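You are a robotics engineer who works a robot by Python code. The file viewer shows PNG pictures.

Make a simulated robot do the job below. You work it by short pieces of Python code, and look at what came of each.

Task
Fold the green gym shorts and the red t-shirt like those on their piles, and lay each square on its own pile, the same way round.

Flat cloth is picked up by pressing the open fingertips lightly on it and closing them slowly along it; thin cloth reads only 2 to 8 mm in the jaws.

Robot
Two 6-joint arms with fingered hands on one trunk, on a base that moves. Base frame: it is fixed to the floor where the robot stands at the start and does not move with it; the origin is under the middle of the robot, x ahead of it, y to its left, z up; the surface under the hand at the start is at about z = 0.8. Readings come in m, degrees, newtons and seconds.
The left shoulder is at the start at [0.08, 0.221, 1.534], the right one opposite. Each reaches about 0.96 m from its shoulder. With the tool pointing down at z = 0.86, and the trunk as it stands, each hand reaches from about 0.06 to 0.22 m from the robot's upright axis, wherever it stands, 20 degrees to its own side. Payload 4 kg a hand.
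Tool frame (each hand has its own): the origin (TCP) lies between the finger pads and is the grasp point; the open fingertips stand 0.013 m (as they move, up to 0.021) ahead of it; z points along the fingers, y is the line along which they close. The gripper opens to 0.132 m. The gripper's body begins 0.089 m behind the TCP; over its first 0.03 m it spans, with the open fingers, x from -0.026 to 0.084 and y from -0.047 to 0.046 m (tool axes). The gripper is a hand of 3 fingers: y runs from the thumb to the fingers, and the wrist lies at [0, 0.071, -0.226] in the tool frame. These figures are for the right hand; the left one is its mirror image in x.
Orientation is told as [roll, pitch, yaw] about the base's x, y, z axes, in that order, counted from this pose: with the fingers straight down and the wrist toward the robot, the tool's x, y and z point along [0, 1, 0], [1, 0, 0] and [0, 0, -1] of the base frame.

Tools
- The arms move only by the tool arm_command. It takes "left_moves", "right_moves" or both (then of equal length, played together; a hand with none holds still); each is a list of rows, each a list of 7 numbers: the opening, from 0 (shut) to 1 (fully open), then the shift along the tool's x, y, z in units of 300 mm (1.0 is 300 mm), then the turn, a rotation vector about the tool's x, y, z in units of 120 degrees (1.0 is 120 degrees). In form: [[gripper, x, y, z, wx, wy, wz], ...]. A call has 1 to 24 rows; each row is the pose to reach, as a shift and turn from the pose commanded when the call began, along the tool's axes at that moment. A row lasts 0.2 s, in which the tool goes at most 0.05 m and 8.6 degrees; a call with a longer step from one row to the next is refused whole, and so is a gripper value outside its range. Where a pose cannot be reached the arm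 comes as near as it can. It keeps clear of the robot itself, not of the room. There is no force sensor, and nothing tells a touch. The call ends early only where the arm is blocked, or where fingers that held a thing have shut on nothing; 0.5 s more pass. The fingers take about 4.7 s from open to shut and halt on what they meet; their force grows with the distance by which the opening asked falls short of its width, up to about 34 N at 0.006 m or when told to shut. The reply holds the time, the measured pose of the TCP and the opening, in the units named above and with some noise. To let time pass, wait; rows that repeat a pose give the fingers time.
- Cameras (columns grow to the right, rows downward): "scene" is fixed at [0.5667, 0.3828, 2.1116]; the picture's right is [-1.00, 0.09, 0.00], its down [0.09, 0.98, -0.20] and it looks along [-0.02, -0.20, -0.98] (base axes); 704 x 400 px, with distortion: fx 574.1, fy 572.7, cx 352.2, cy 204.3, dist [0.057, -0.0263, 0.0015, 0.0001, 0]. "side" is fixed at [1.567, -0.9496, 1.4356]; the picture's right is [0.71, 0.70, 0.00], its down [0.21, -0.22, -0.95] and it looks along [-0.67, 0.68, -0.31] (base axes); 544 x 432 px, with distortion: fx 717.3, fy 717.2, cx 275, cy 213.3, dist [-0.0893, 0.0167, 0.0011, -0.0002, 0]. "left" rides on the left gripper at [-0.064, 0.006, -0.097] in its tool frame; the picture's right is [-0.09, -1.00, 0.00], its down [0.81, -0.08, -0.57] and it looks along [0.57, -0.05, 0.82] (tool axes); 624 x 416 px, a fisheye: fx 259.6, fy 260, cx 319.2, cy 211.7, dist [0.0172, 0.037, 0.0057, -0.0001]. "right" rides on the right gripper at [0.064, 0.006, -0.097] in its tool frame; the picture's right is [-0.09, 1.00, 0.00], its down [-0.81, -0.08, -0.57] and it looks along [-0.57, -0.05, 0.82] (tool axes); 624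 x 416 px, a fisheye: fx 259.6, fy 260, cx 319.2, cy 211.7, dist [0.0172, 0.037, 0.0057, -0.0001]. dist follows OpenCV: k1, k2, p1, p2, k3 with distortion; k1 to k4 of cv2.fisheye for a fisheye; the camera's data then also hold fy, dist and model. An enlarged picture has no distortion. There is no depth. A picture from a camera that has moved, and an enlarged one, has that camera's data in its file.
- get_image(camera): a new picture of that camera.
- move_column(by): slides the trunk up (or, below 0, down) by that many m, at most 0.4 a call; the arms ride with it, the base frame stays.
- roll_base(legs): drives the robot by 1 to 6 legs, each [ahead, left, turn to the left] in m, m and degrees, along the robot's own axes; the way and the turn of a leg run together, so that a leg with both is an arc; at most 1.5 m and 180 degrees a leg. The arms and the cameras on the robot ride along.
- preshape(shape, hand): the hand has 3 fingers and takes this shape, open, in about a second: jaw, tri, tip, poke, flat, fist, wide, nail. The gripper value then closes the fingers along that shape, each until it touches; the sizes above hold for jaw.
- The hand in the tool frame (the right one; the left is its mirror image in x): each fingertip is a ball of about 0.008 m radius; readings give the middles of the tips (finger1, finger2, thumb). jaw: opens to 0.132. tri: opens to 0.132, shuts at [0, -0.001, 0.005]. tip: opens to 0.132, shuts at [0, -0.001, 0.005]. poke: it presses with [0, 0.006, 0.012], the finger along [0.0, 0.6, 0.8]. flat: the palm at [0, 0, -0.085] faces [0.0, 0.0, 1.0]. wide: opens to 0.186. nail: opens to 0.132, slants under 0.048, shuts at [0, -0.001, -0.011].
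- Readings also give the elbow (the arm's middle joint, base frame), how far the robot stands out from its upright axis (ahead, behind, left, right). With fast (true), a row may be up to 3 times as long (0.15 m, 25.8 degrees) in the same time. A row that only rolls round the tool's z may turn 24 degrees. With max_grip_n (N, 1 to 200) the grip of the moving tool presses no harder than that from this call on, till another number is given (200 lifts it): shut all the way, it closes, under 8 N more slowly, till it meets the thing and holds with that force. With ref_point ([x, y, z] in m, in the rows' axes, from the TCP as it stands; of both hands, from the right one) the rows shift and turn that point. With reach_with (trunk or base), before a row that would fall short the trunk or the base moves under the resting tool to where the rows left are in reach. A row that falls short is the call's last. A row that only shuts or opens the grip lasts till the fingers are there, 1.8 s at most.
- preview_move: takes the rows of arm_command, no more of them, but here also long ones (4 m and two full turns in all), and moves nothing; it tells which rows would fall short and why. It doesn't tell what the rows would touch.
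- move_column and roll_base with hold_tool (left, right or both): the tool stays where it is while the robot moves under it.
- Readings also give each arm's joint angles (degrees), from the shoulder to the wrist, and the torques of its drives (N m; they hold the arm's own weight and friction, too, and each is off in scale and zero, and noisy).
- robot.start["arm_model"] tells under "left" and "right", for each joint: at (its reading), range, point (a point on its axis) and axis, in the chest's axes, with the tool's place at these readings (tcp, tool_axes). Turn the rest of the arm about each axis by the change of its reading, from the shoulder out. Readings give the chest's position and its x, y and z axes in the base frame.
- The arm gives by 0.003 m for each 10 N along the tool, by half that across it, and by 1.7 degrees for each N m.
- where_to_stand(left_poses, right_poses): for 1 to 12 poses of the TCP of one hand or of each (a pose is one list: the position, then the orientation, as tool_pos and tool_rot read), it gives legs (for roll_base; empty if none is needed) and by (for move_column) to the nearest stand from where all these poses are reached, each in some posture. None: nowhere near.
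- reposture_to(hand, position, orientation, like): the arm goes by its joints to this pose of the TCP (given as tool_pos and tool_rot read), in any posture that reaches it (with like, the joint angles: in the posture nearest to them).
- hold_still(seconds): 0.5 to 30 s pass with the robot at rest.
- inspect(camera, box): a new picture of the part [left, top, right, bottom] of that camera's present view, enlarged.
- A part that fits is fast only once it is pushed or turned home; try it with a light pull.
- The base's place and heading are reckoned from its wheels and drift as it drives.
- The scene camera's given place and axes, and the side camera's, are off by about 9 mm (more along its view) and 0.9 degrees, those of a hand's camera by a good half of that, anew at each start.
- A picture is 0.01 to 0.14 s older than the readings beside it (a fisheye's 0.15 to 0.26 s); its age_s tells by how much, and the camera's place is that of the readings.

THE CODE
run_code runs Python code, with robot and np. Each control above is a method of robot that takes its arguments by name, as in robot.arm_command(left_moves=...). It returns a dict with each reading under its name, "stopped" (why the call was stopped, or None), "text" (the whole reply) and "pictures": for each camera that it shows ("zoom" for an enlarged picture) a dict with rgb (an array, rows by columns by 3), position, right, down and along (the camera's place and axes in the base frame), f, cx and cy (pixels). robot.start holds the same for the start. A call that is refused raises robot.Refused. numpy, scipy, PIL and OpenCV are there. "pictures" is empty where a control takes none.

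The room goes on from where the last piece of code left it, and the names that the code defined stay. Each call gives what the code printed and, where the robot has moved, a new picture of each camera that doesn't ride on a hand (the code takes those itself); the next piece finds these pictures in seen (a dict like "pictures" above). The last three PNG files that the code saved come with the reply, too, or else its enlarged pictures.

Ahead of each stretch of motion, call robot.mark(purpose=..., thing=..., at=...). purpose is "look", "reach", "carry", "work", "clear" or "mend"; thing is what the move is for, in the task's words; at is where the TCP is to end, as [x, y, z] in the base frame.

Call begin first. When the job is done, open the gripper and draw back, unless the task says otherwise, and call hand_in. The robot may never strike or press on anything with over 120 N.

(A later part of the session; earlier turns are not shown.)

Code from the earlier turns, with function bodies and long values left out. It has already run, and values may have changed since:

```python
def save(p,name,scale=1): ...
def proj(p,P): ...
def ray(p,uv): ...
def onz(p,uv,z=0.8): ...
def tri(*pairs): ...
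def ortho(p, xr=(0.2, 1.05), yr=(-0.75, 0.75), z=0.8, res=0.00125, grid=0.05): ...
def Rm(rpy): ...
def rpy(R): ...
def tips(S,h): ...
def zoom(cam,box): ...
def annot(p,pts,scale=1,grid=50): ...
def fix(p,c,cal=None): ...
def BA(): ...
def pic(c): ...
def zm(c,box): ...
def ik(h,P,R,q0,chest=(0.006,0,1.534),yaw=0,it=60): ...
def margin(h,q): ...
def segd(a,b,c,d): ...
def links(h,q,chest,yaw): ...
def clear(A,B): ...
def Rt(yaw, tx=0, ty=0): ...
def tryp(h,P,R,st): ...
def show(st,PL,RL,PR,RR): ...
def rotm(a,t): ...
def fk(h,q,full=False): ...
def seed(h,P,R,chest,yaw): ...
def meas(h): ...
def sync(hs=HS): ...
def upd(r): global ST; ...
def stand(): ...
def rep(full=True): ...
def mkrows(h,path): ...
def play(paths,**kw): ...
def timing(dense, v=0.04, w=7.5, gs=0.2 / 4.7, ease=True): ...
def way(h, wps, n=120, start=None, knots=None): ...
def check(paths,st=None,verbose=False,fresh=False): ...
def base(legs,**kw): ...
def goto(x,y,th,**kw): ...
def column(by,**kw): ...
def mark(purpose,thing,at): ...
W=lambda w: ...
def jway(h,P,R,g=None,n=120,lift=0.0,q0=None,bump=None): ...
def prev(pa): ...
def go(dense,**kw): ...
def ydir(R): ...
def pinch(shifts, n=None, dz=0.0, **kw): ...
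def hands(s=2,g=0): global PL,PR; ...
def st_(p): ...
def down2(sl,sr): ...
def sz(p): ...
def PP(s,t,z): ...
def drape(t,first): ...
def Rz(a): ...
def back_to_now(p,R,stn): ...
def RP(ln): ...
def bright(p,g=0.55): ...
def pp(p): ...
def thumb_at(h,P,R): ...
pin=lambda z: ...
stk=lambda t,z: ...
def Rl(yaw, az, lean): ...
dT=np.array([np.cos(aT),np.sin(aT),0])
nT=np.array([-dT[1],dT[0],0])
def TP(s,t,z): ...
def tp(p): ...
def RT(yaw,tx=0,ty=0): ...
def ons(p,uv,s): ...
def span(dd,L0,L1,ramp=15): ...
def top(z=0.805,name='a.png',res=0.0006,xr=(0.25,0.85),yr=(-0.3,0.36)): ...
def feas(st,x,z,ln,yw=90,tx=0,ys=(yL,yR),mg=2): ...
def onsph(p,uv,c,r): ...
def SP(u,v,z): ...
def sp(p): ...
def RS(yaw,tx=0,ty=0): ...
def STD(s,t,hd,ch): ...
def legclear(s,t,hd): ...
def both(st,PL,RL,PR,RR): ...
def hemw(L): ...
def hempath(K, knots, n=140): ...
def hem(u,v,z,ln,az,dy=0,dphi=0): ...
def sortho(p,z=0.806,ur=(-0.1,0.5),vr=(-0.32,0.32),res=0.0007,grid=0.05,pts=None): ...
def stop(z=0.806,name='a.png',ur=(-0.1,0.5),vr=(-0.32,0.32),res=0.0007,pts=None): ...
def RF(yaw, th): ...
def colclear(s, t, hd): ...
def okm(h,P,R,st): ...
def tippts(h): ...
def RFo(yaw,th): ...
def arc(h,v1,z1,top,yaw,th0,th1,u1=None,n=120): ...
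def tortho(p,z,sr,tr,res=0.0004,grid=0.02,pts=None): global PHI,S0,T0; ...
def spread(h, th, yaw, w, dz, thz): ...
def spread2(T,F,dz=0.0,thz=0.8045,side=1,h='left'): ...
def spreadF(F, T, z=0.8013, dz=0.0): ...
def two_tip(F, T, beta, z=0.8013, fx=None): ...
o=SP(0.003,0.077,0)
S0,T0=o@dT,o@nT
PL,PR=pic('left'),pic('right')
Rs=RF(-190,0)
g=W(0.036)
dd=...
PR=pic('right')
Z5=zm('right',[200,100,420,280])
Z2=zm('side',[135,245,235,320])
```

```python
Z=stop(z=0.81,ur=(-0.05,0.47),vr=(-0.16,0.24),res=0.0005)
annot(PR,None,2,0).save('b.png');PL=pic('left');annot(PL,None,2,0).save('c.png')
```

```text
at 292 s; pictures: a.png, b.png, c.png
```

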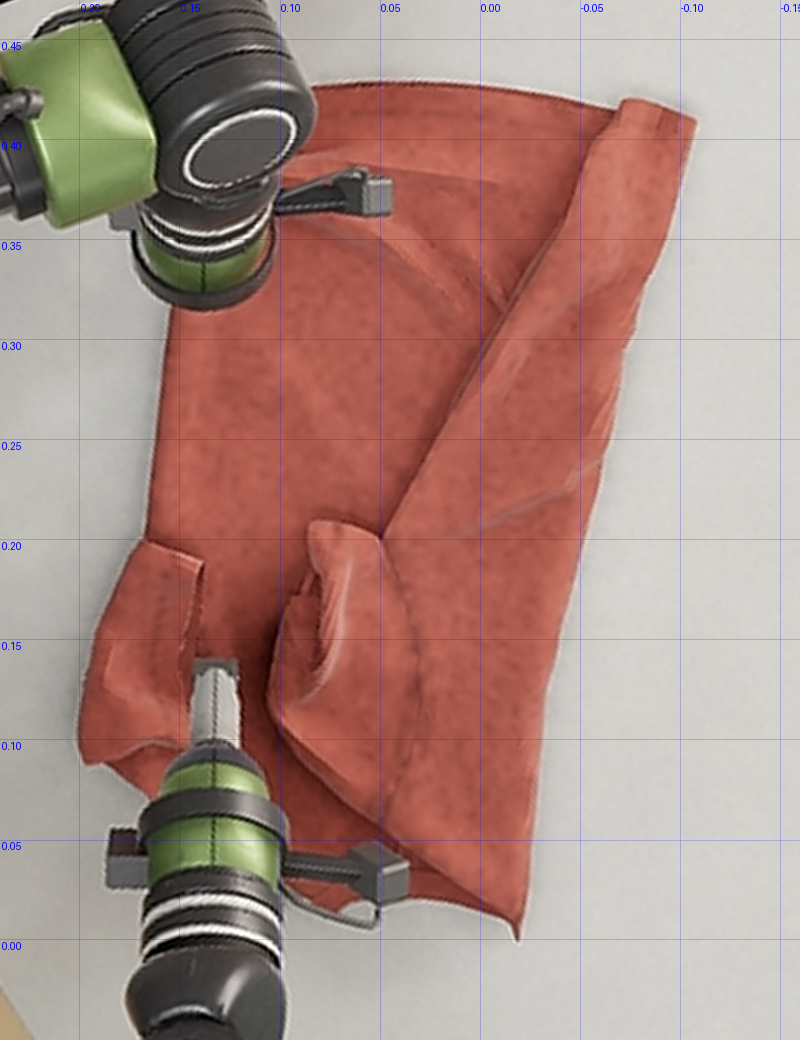

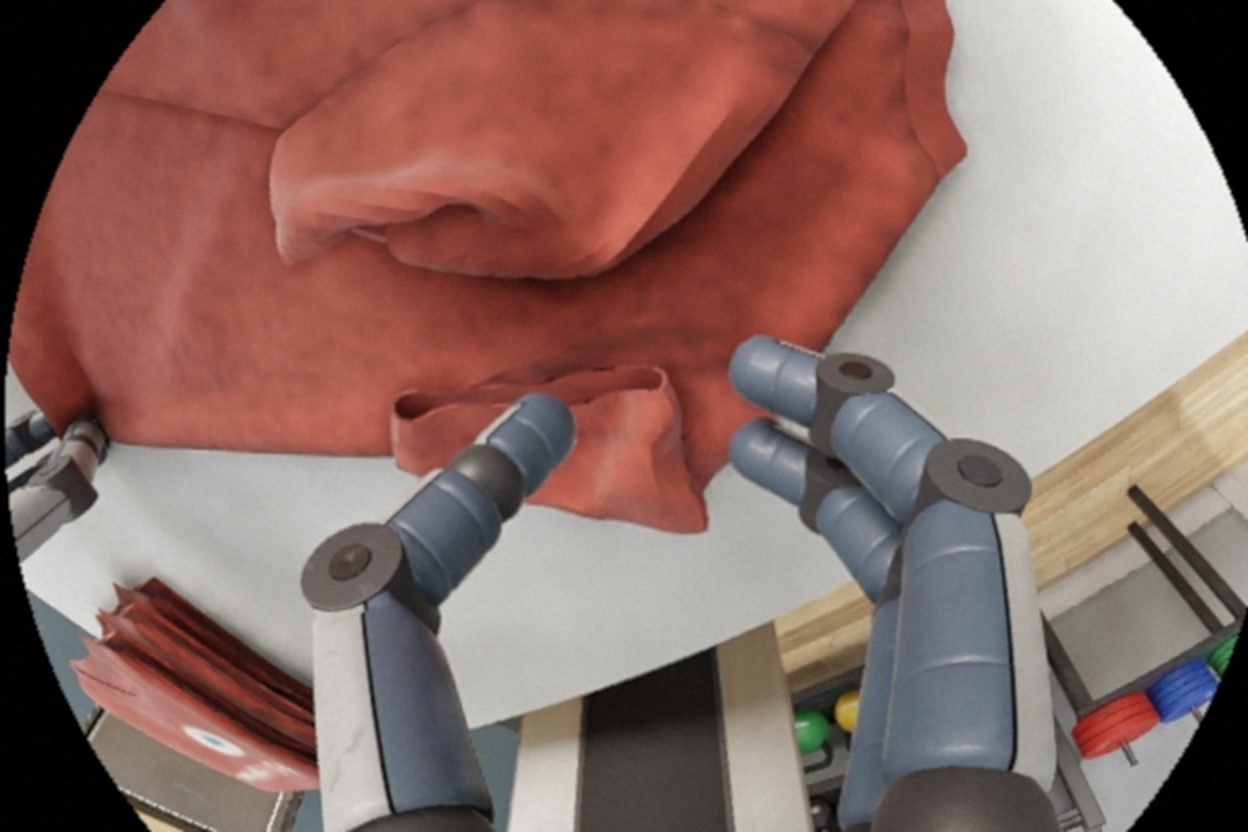

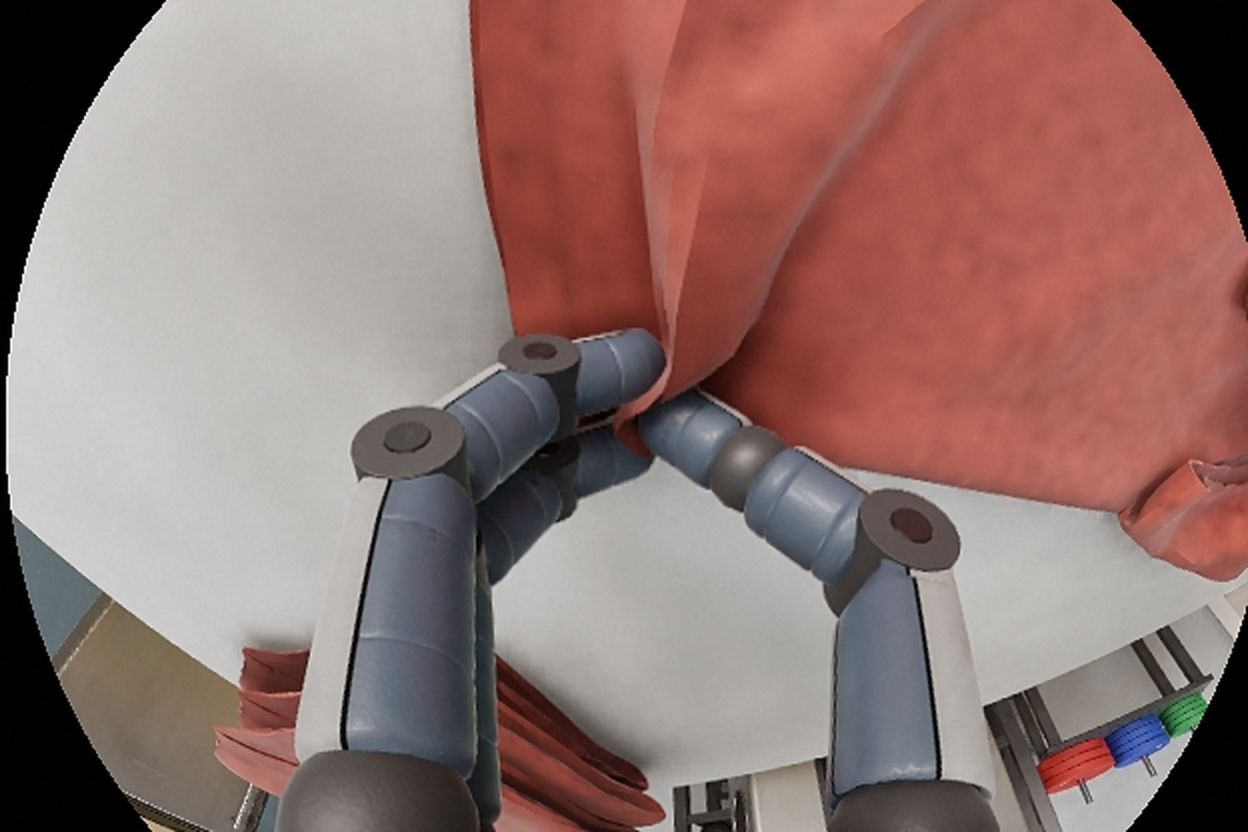

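```python
mark('mend','red t-shirt',SP(0.116,0.087,0.8215))
R=RF(-208,0)
dd={'right':way('right',[(SP(0.113,0.092,0.853),R,W(0.038)),(SP(0.116,0.087,0.835),),(SP(0.116,0.087,0.8215),)],knots=[0,2,3,4])}
print(go(dd,v=0.014))
print(pinch({'right':np.zeros(3)},dz=0.001));rep()
PR=pic('right');annot(PR,None,2,0).save('b.png')
Z2=zm('side',[135,245,235,320]);annot(bright(Z2,0.85),None,2,0).save('c.png')
```

```text
rows 8 clear 0.158 min elbow/wrist z 1.041 {'right': 'err 0.0002 margin 34 jump 9 minz 0.822'}
True
True
left [0.4868 0.2241 0.8134] [0.1, -0.1, 63.7] open 0.01 err mm [0.2 0.1 1.7] 0.2deg q [ 13 -15  93  37 -92  68]
right [ 0.4141 -0.0332  0.8229] [0.1, 0.1, -144.4] open 0.0098 err mm [-0.4 -0.4  0.4] 0.2deg q [-25 -17  96  27 -47 135]
t 296.9 base [0.1009, 0.1422, -20.6] chest [0.1047, 0.1419, 1.5211]
at 297 s; pictures: scene, side, b.png, c.png
```

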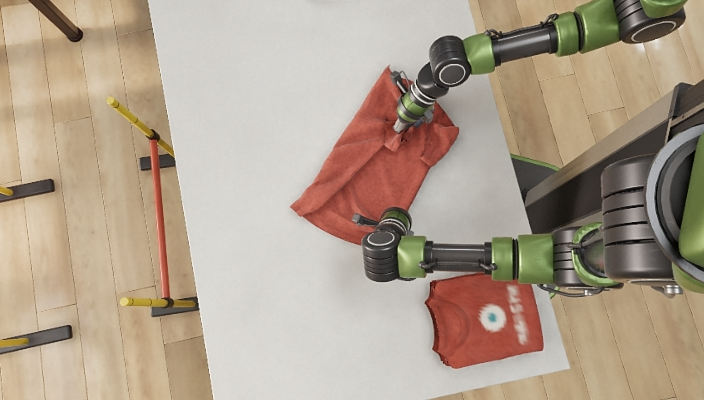

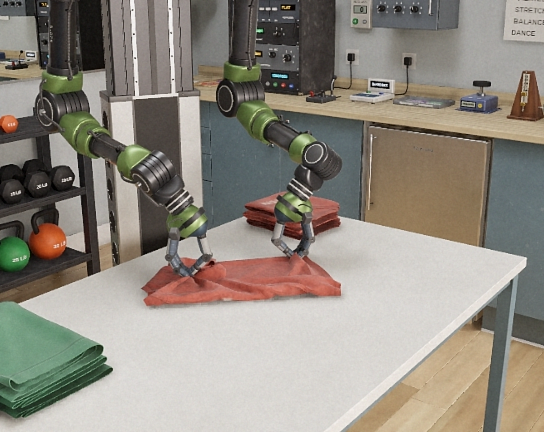

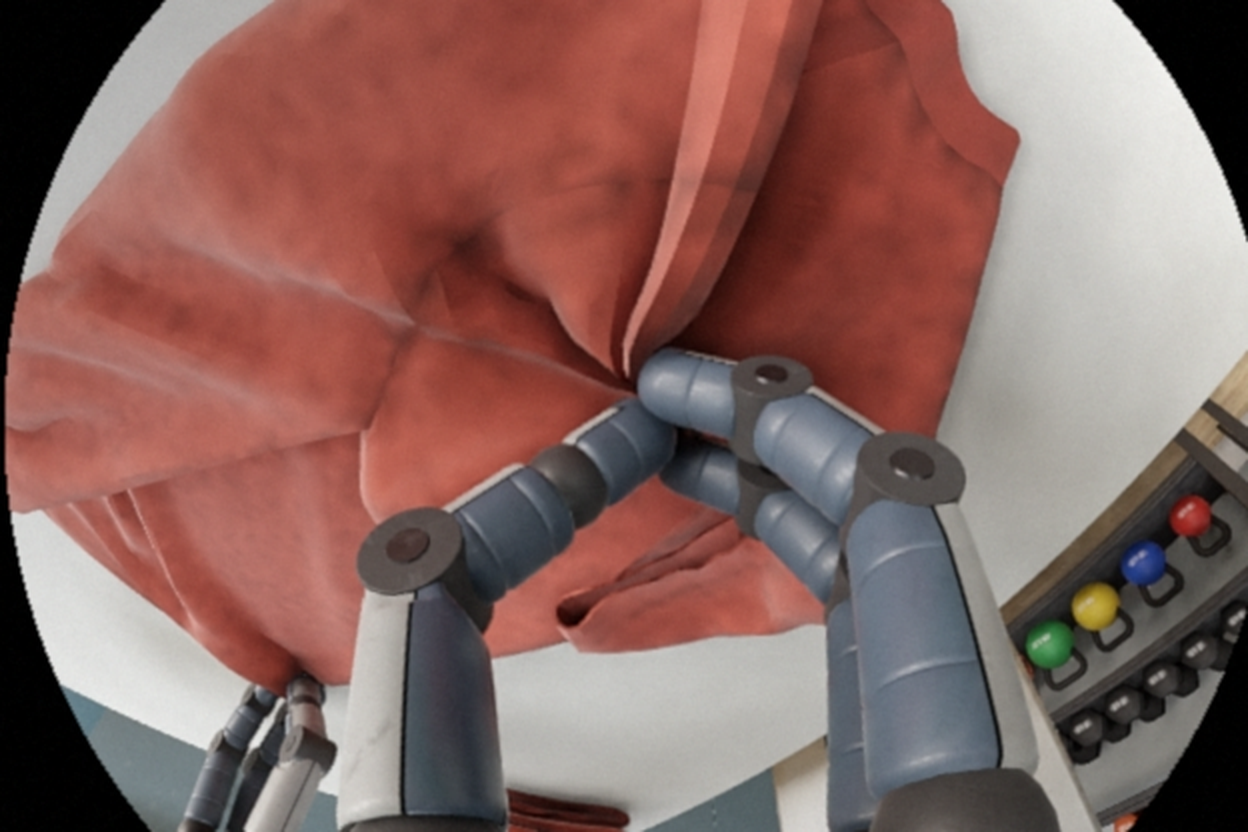

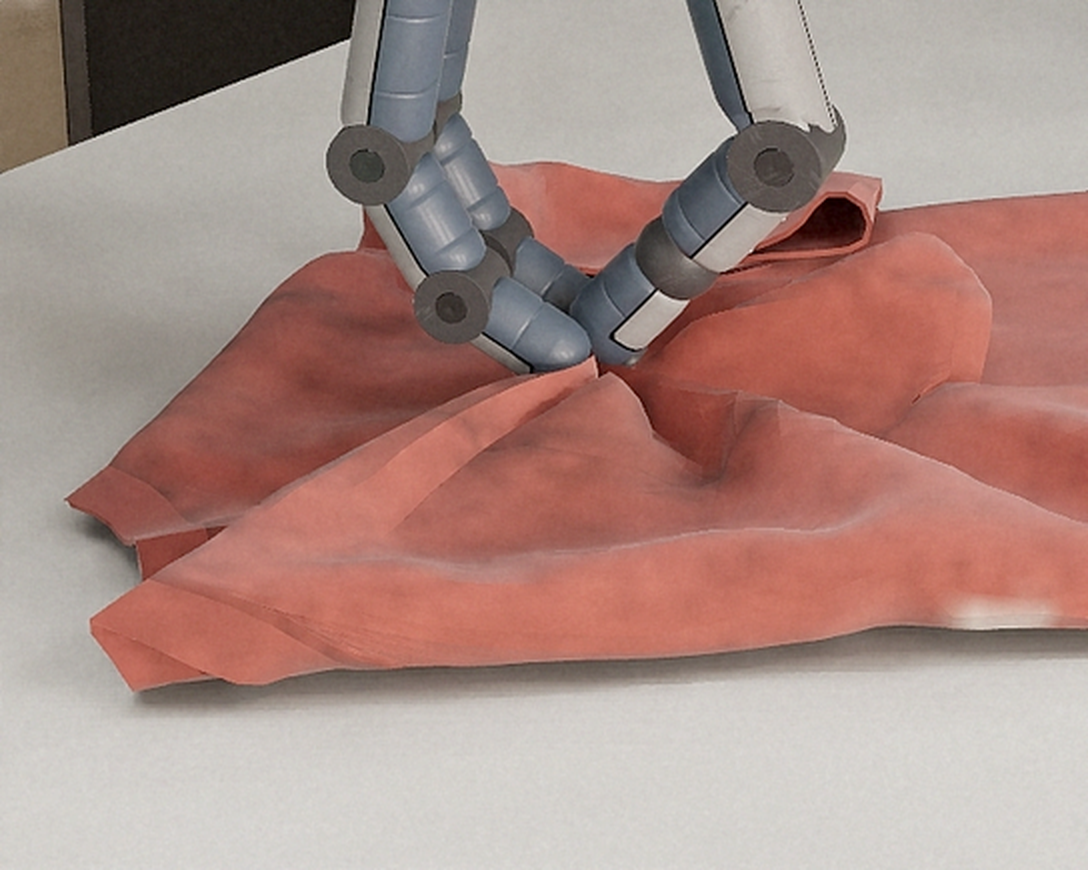

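```python
print([(v,a,round(okm('right',SP(0.11,v,0.84),RF(-190,a),stand())[0])) for v in (-0.13,-0.16) for a in (15,5,-5,-15)])
mark('mend','red t-shirt',SP(0.11,-0.15,0.84))
dd={'right':way('right',[(SP(0.117,0.06,0.86),RF(-205,0)),(SP(0.117,-0.03,0.878),RF(-198,0)),(SP(0.114,-0.105,0.858),RF(-192,0)),(SP(0.11,-0.15,0.84),RF(-190,-3))],knots=[0,1,2.6,4,5])}
print(go(dd,v=0.022));rep()
Z=stop(z=0.81,ur=(-0.05,0.47),vr=(-0.22,0.24),res=0.0006)
PR=pic('right');annot(PR,None,2,0).save('b.png')
Z2=zm('side',[125,235,365,350]);annot(bright(Z2,0.85),None,2,0).save('c.png')
```

```text
[(-0.13, 15, 20), (-0.13, 5, 38), (-0.13, -5, 49), (-0.13, -15, 56), (-0.16, 15, -1), (-0.16, 5, 27), (-0.16, -5, 41), (-0.16, -15, 49)]
rows 14 clear 0.159 min elbow/wrist z 1.041 {'right': 'err 0.0000 margin 37 jump 6 minz 0.832'}
True
left [0.487  0.2241 0.8134] [0.1, -0.1, 63.7] open 0.01 err mm [0.4 0.1 1.7] 0.2deg q [ 13 -16  93  37 -92  68]
right [ 0.6242 -0.144   0.841 ] [3.0, 0.5, -126.6] open 0.0096 err mm [ 0.3 -0.1  1. ] 0.1deg q [ -8  18  59  40 -62  99]
t 300.3 base [0.1009, 0.1422, -20.6] chest [0.1061, 0.1415, 1.5211]
at 301 s; pictures: scene, side, a.png, b.png, c.png
```

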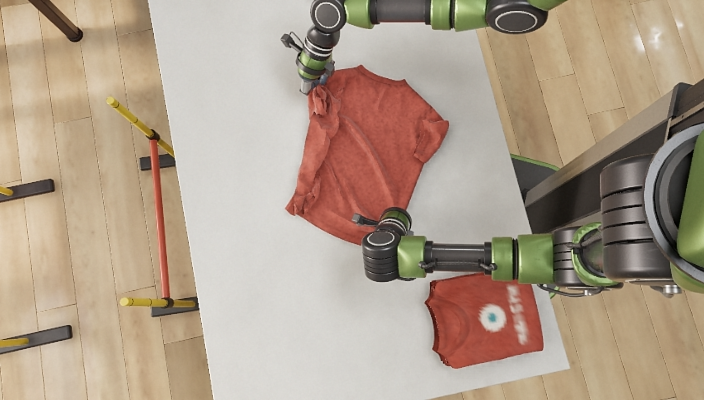

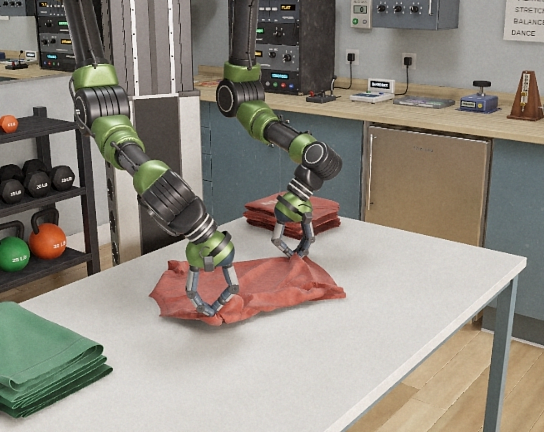

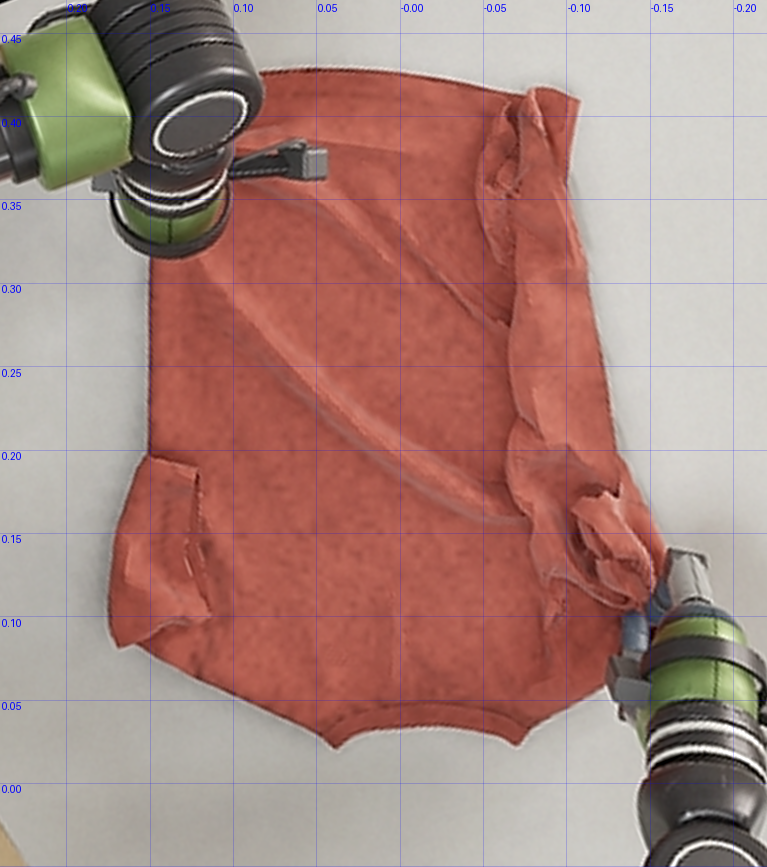

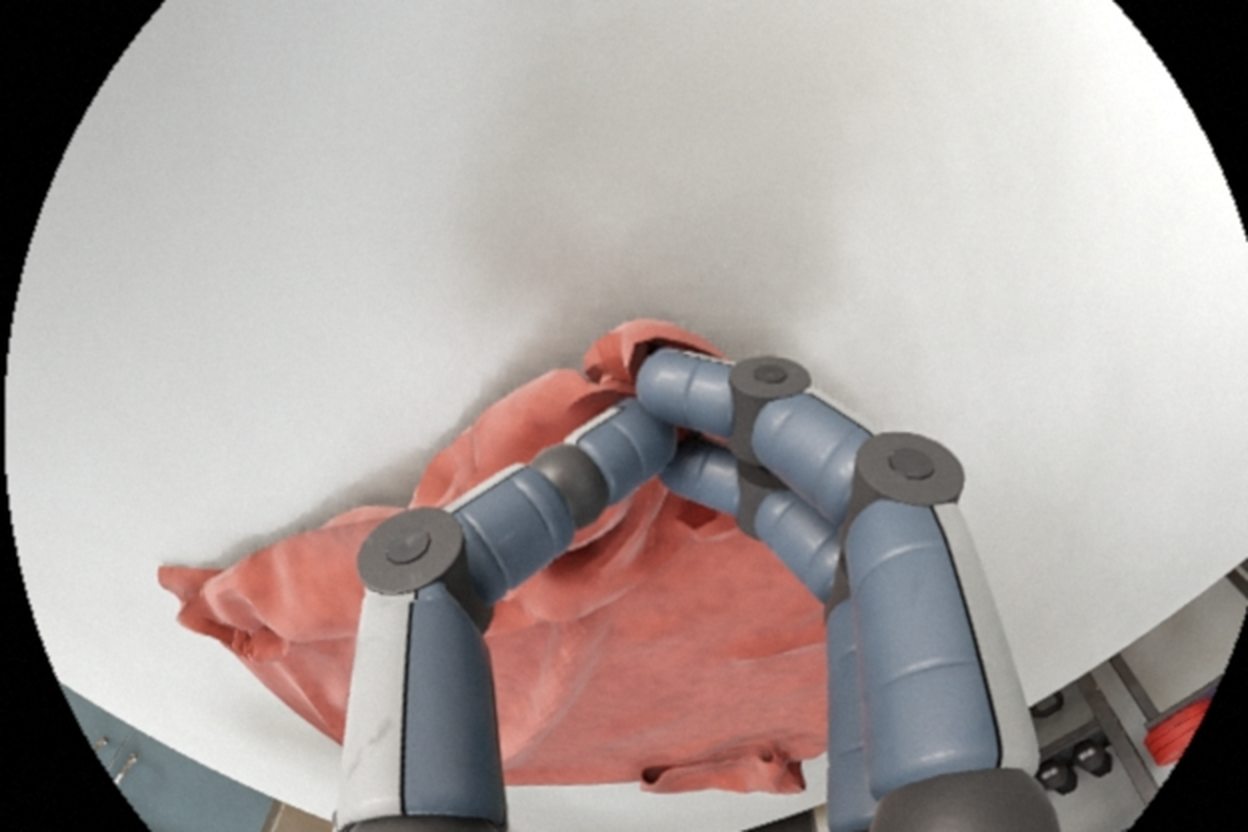

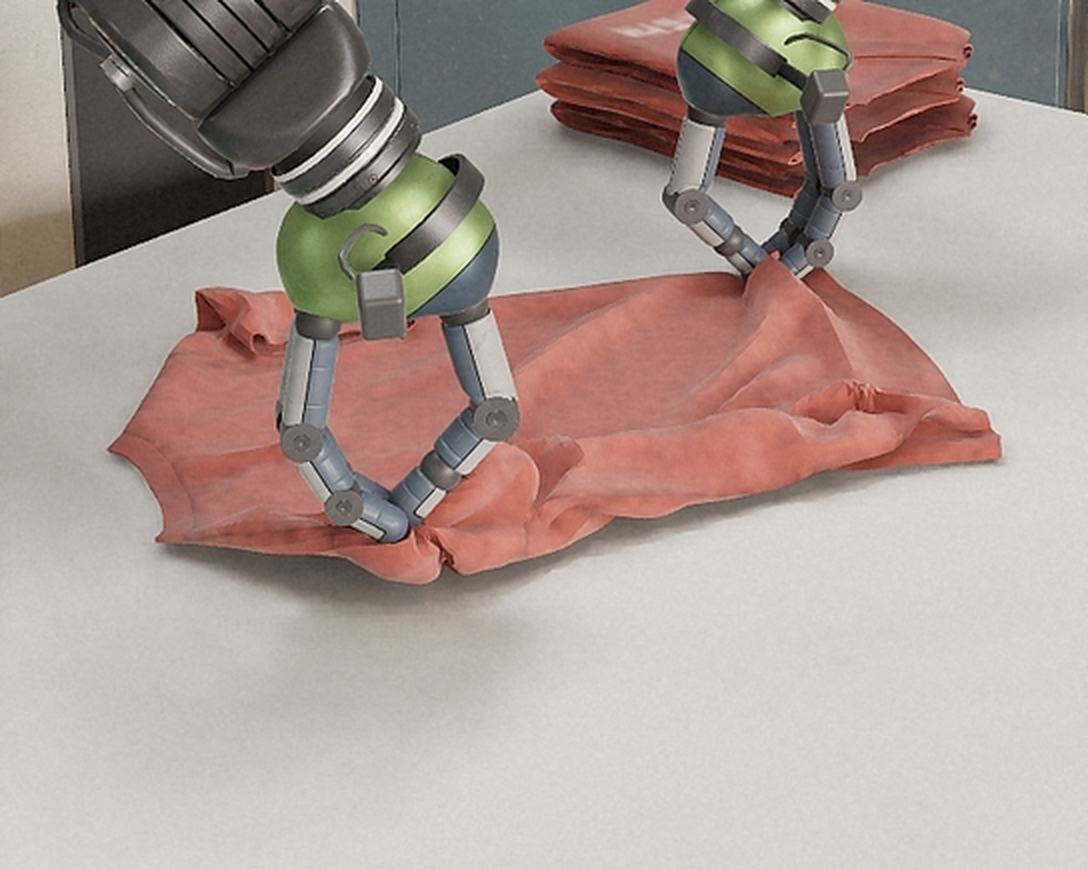

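```python
mark('mend','red t-shirt',SP(0.122,-0.018,0.836))
dd={'right':way('right',[(SP(0.113,-0.11,0.854),RF(-194,-5)),(SP(0.118,-0.06,0.856),RF(-200,-5)),(SP(0.122,-0.018,0.836),RF(-205,-3))])}
print(go(dd,v=0.018));rep()
Z=stop(z=0.81,ur=(-0.05,0.47),vr=(-0.22,0.24),res=0.0006)
PR=pic('right');annot(PR,None,2,0).save('b.png')
Z2=zm('side',[125,235,365,350]);annot(bright(Z2,0.85),None,2,0).save('c.png')
```

```text
rows 10 clear 0.188 min elbow/wrist z 1.041 {'right': 'err 0.0002 margin 48 jump 6 minz 0.836'}
True
left [0.4869 0.2241 0.8134] [0.1, -0.1, 63.7] open 0.01 err mm [0.3 0.1 1.7] 0.2deg q [ 13 -15  93  37 -92  68]
right [ 0.5111 -0.0745  0.8371] [2.8, 1.4, -141.5] open 0.0096 err mm [-0.  -0.2  1.1] 0.2deg q [-17  -4  87  32 -52 124]
t 303.4 base [0.1009, 0.1422, -20.6] chest [0.1051, 0.1418, 1.5211]
at 304 s; pictures: scene, side, a.png, b.png, c.png
```

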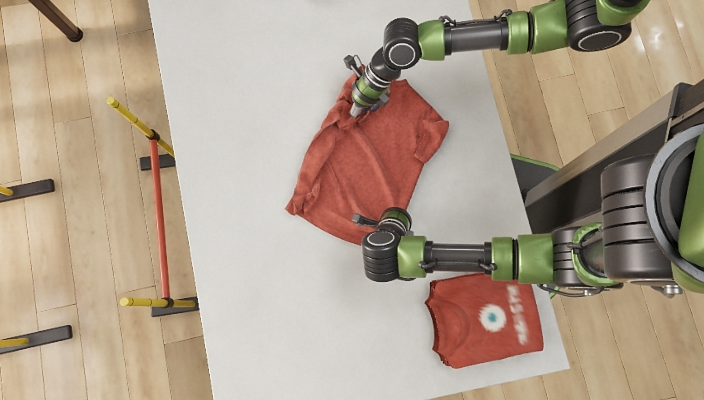

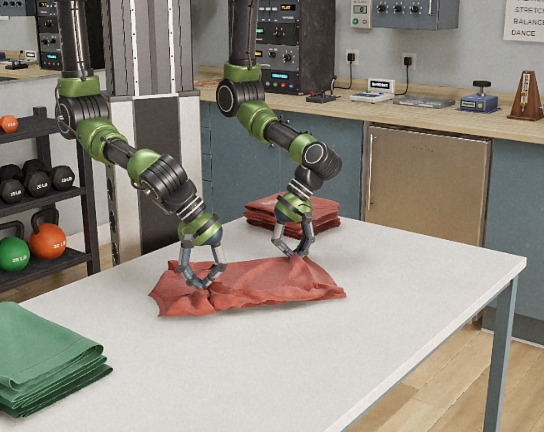

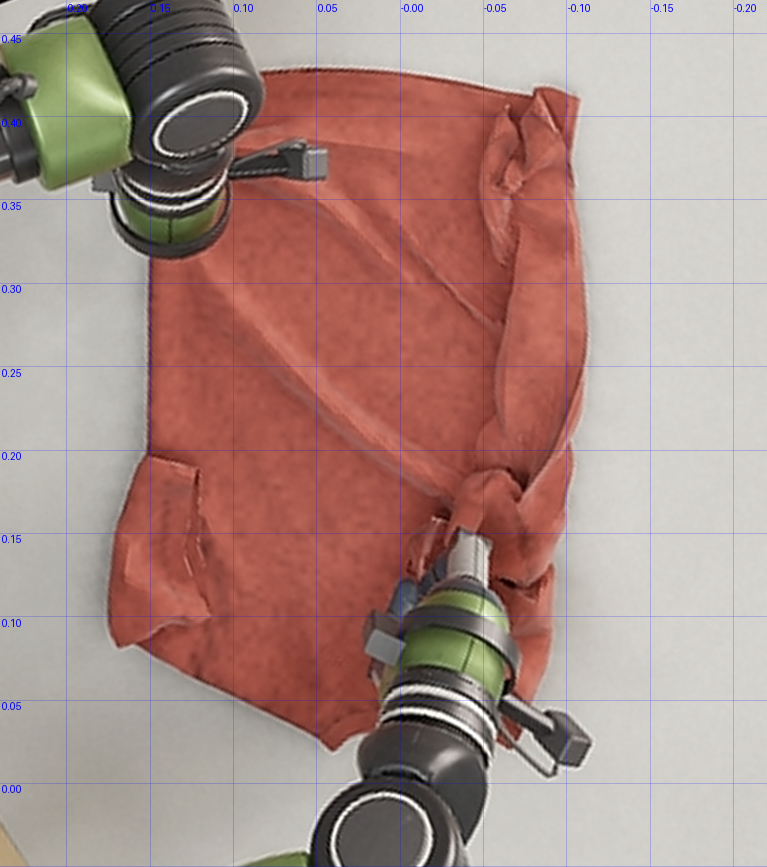

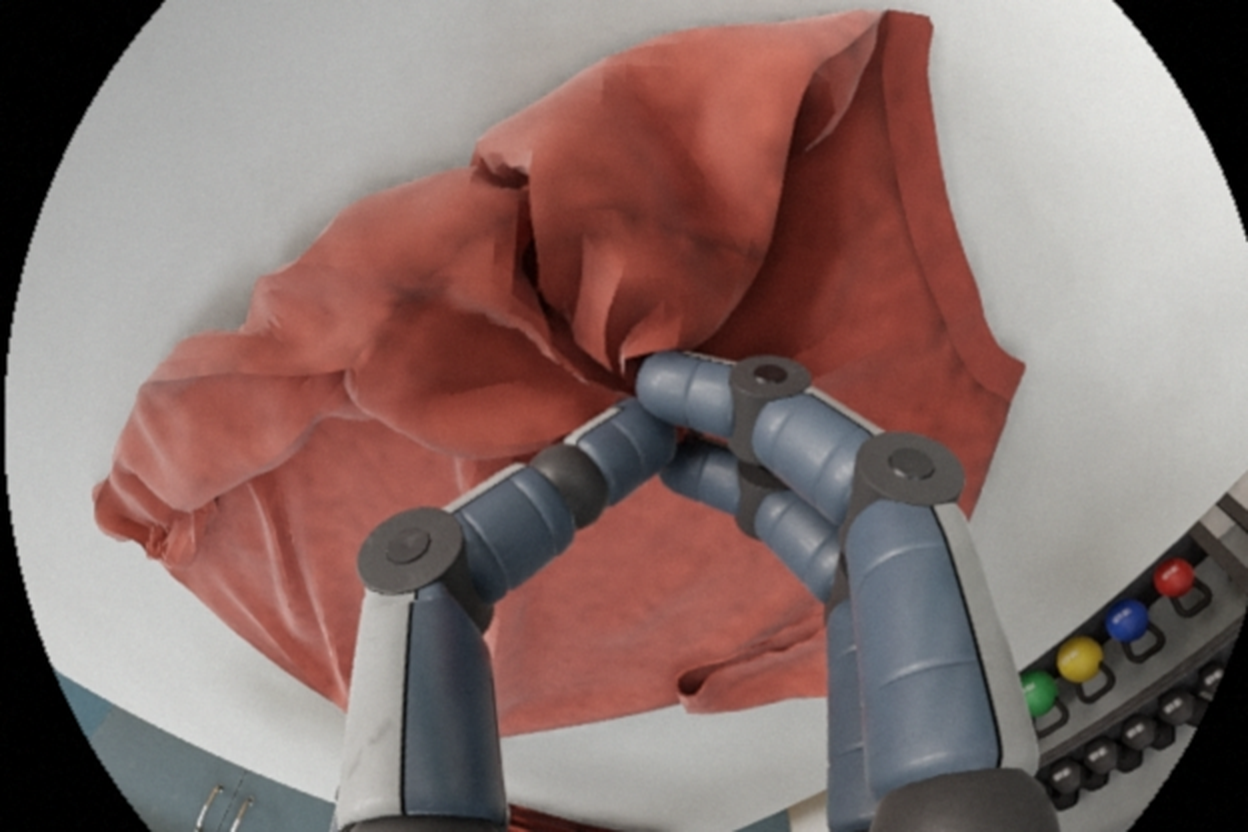

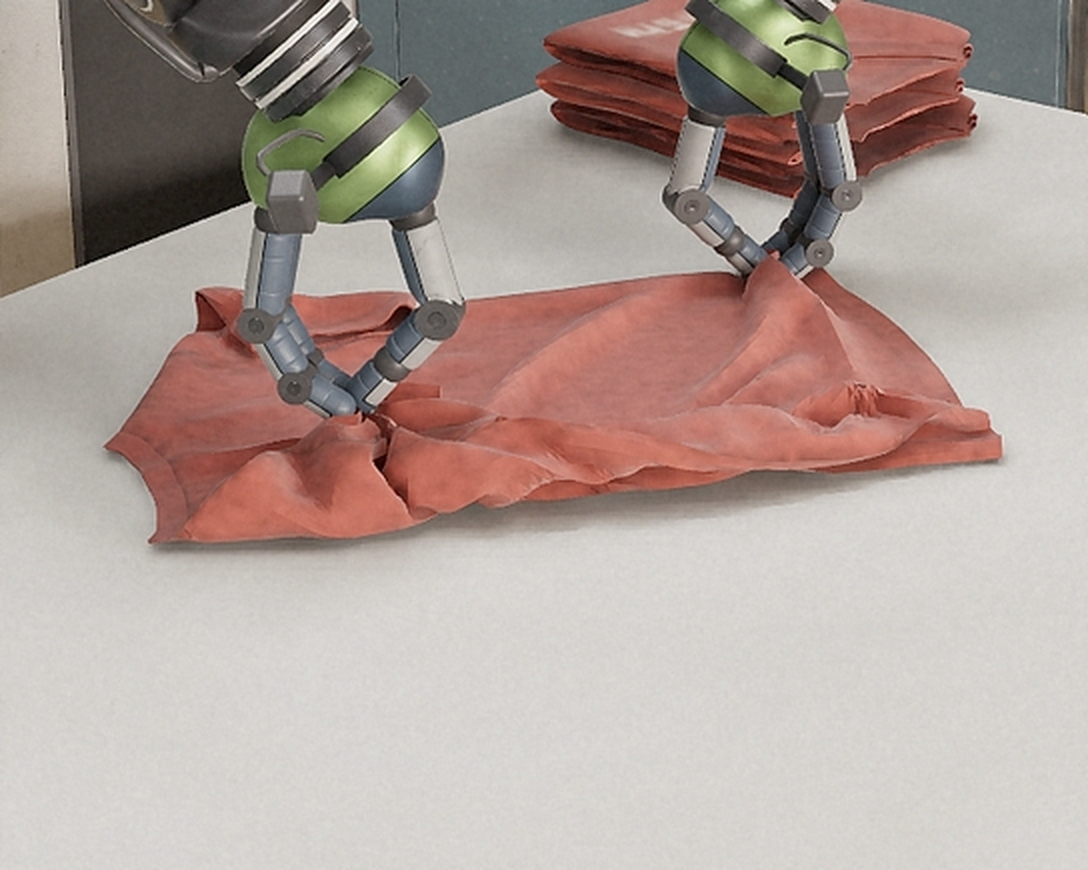

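```python
dd={'right':way('right',[(SP(0.108,-0.006,0.842),RF(-200,-3)),(SP(0.094,0.008,0.836),RF(-195,-3))])}
print(go(dd,v=0.012));rep()
Z=stop(z=0.81,ur=(-0.05,0.47),vr=(-0.22,0.24),res=0.0006)
PR=pic('right');annot(PR,None,2,0).save('b.png')
Z2=zm('side',[140,245,360,335]);annot(bright(Z2,0.85),None,2,0).save('c.png')
```

```text
rows 5 clear 0.191 min elbow/wrist z 1.041 {'right': 'err 0.0002 margin 50 jump 4 minz 0.836'}
True
left [0.487  0.2241 0.8134] [0.1, -0.1, 63.7] open 0.01 err mm [0.4 0.1 1.7] 0.2deg q [ 13 -15  93  37 -92  68]
right [ 0.4756 -0.0878  0.8364] [2.8, 0.7, -131.6] open 0.0096 err mm [ 0.2 -0.   0.4] 0.2deg q [-13  -8  90  37 -60 111]
t 305.1 base [0.1009, 0.1422, -20.6] chest [0.1051, 0.1418, 1.5211]
at 305 s; pictures: scene, side, a.png, b.png, c.png
```

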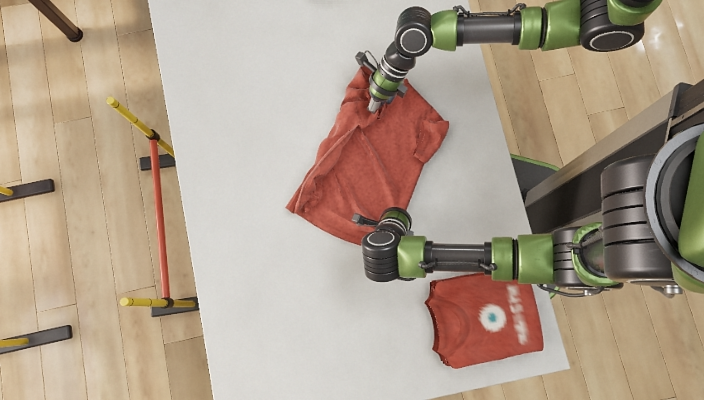

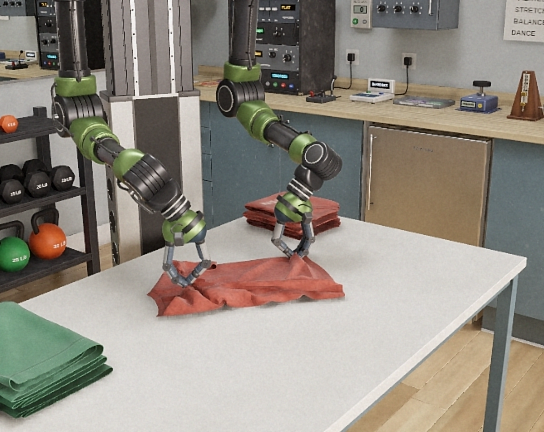

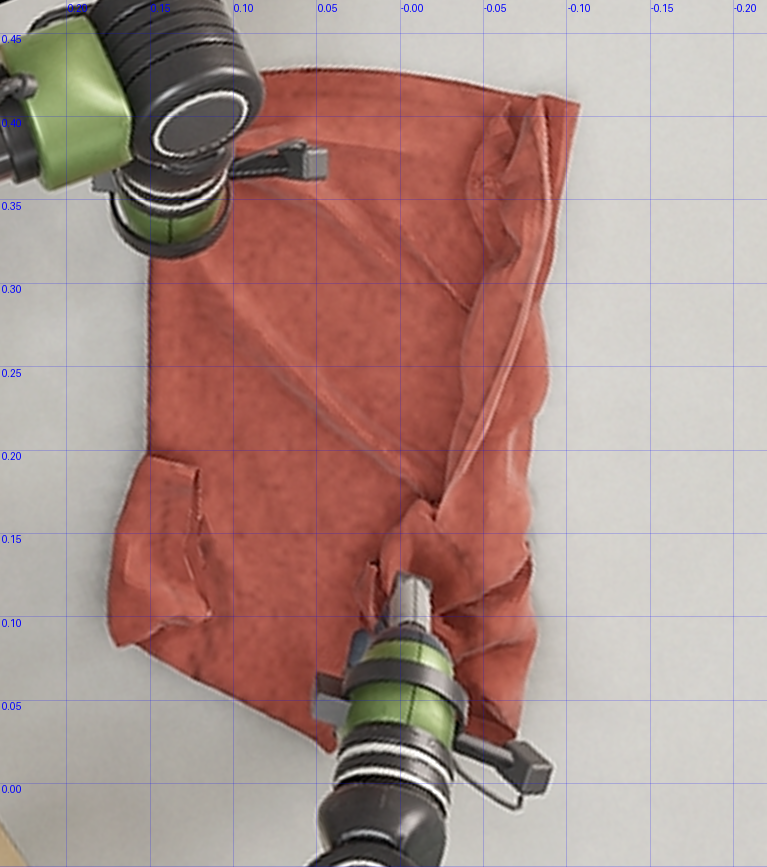

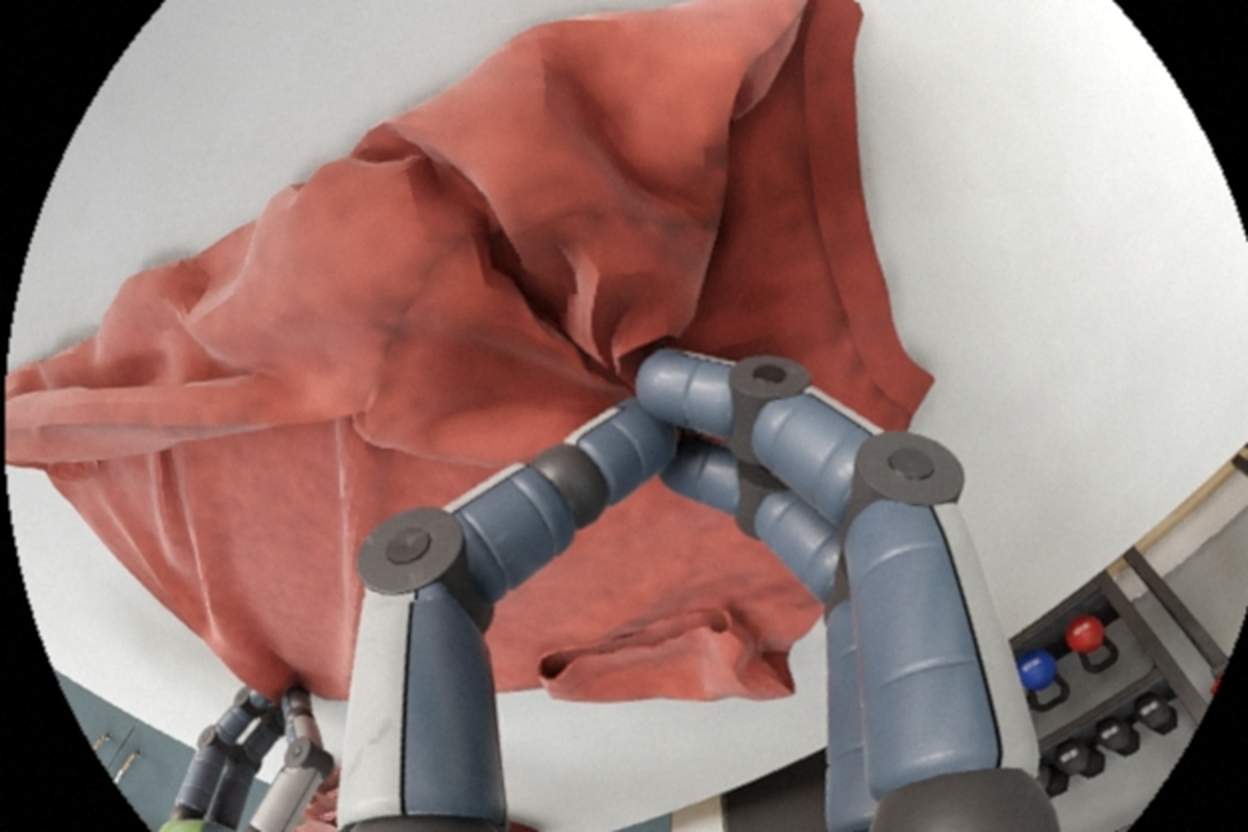

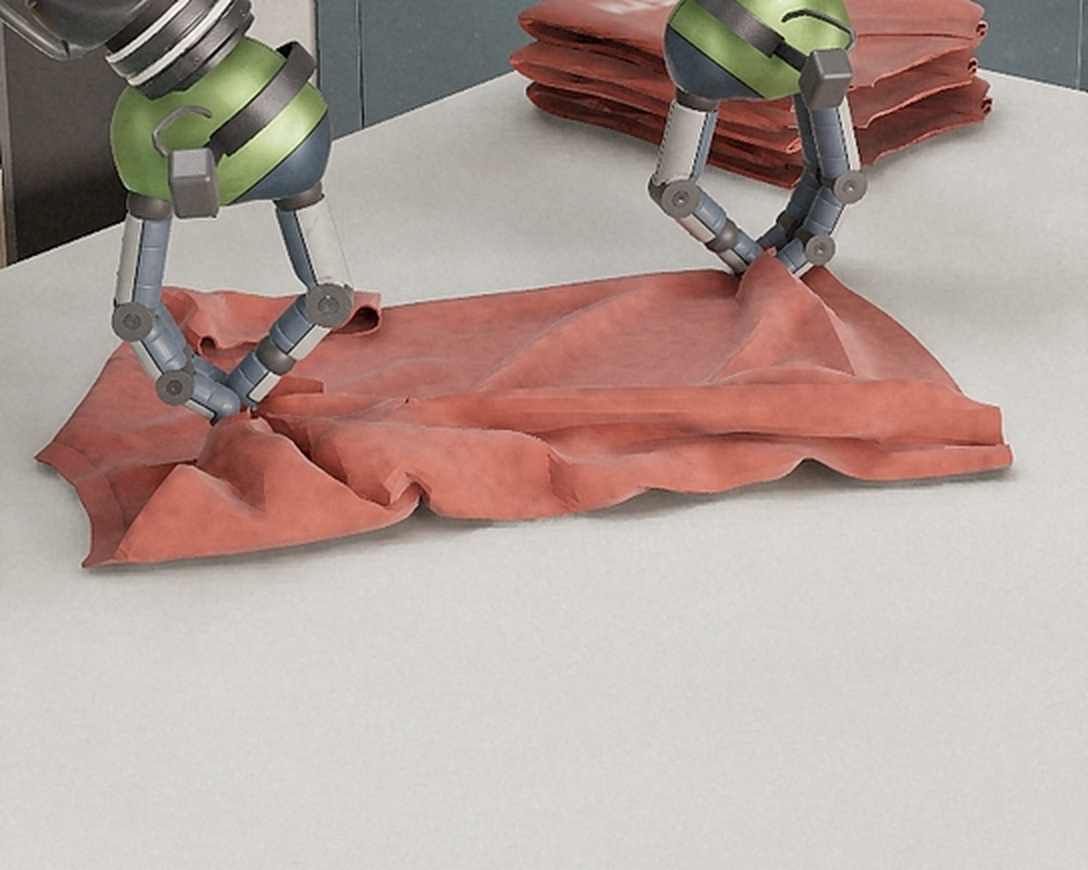

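```python
mark('clear','red t-shirt',SP(0.11,0.05,0.875))
dd={'right':way('right',[(SP(0.1,0.004,0.823),RF(-198,0),0.0),(SP(0.116,-0.001,0.821),RF(-200,0),W(0.05)),(SP(0.116,0.0,0.85),RF(-198,0),W(0.052)),(SP(0.11,0.04,0.875),RF(-190,0),W(0.05))],knots=[0,1,3,4,5.5])}
print(go(dd,v=0.018));rep()
Z=stop(z=0.815,ur=(-0.05,0.47),vr=(-0.18,0.24),res=0.0006)
PR=pic('right');annot(PR,None,2,0).save('b.png')
Z2=zm('side',[140,245,360,335]);annot(bright(Z2,0.85),None,2,0).save('c.png')
```

```text
rows 16 clear 0.182 min elbow/wrist z 1.041 {'right': 'err 0.0002 margin 46 jump 4 minz 0.821'}
True
left [0.4869 0.2241 0.8134] [0.1, -0.1, 63.7] open 0.01 err mm [0.3 0.1 1.7] 0.2deg q [ 13 -15  93  37 -92  68]
right [ 0.4544 -0.0596  0.8762] [0.5, 0.0, -126.5] open 0.0514 err mm [ 0.5 -0.4  1.2] 0.5deg q [-16 -10 100  35 -69 115]
t 308.8 base [0.1009, 0.1422, -20.6] chest [0.1048, 0.1419, 1.5211]
at 309 s; pictures: scene, side, a.png, b.png, c.png
```

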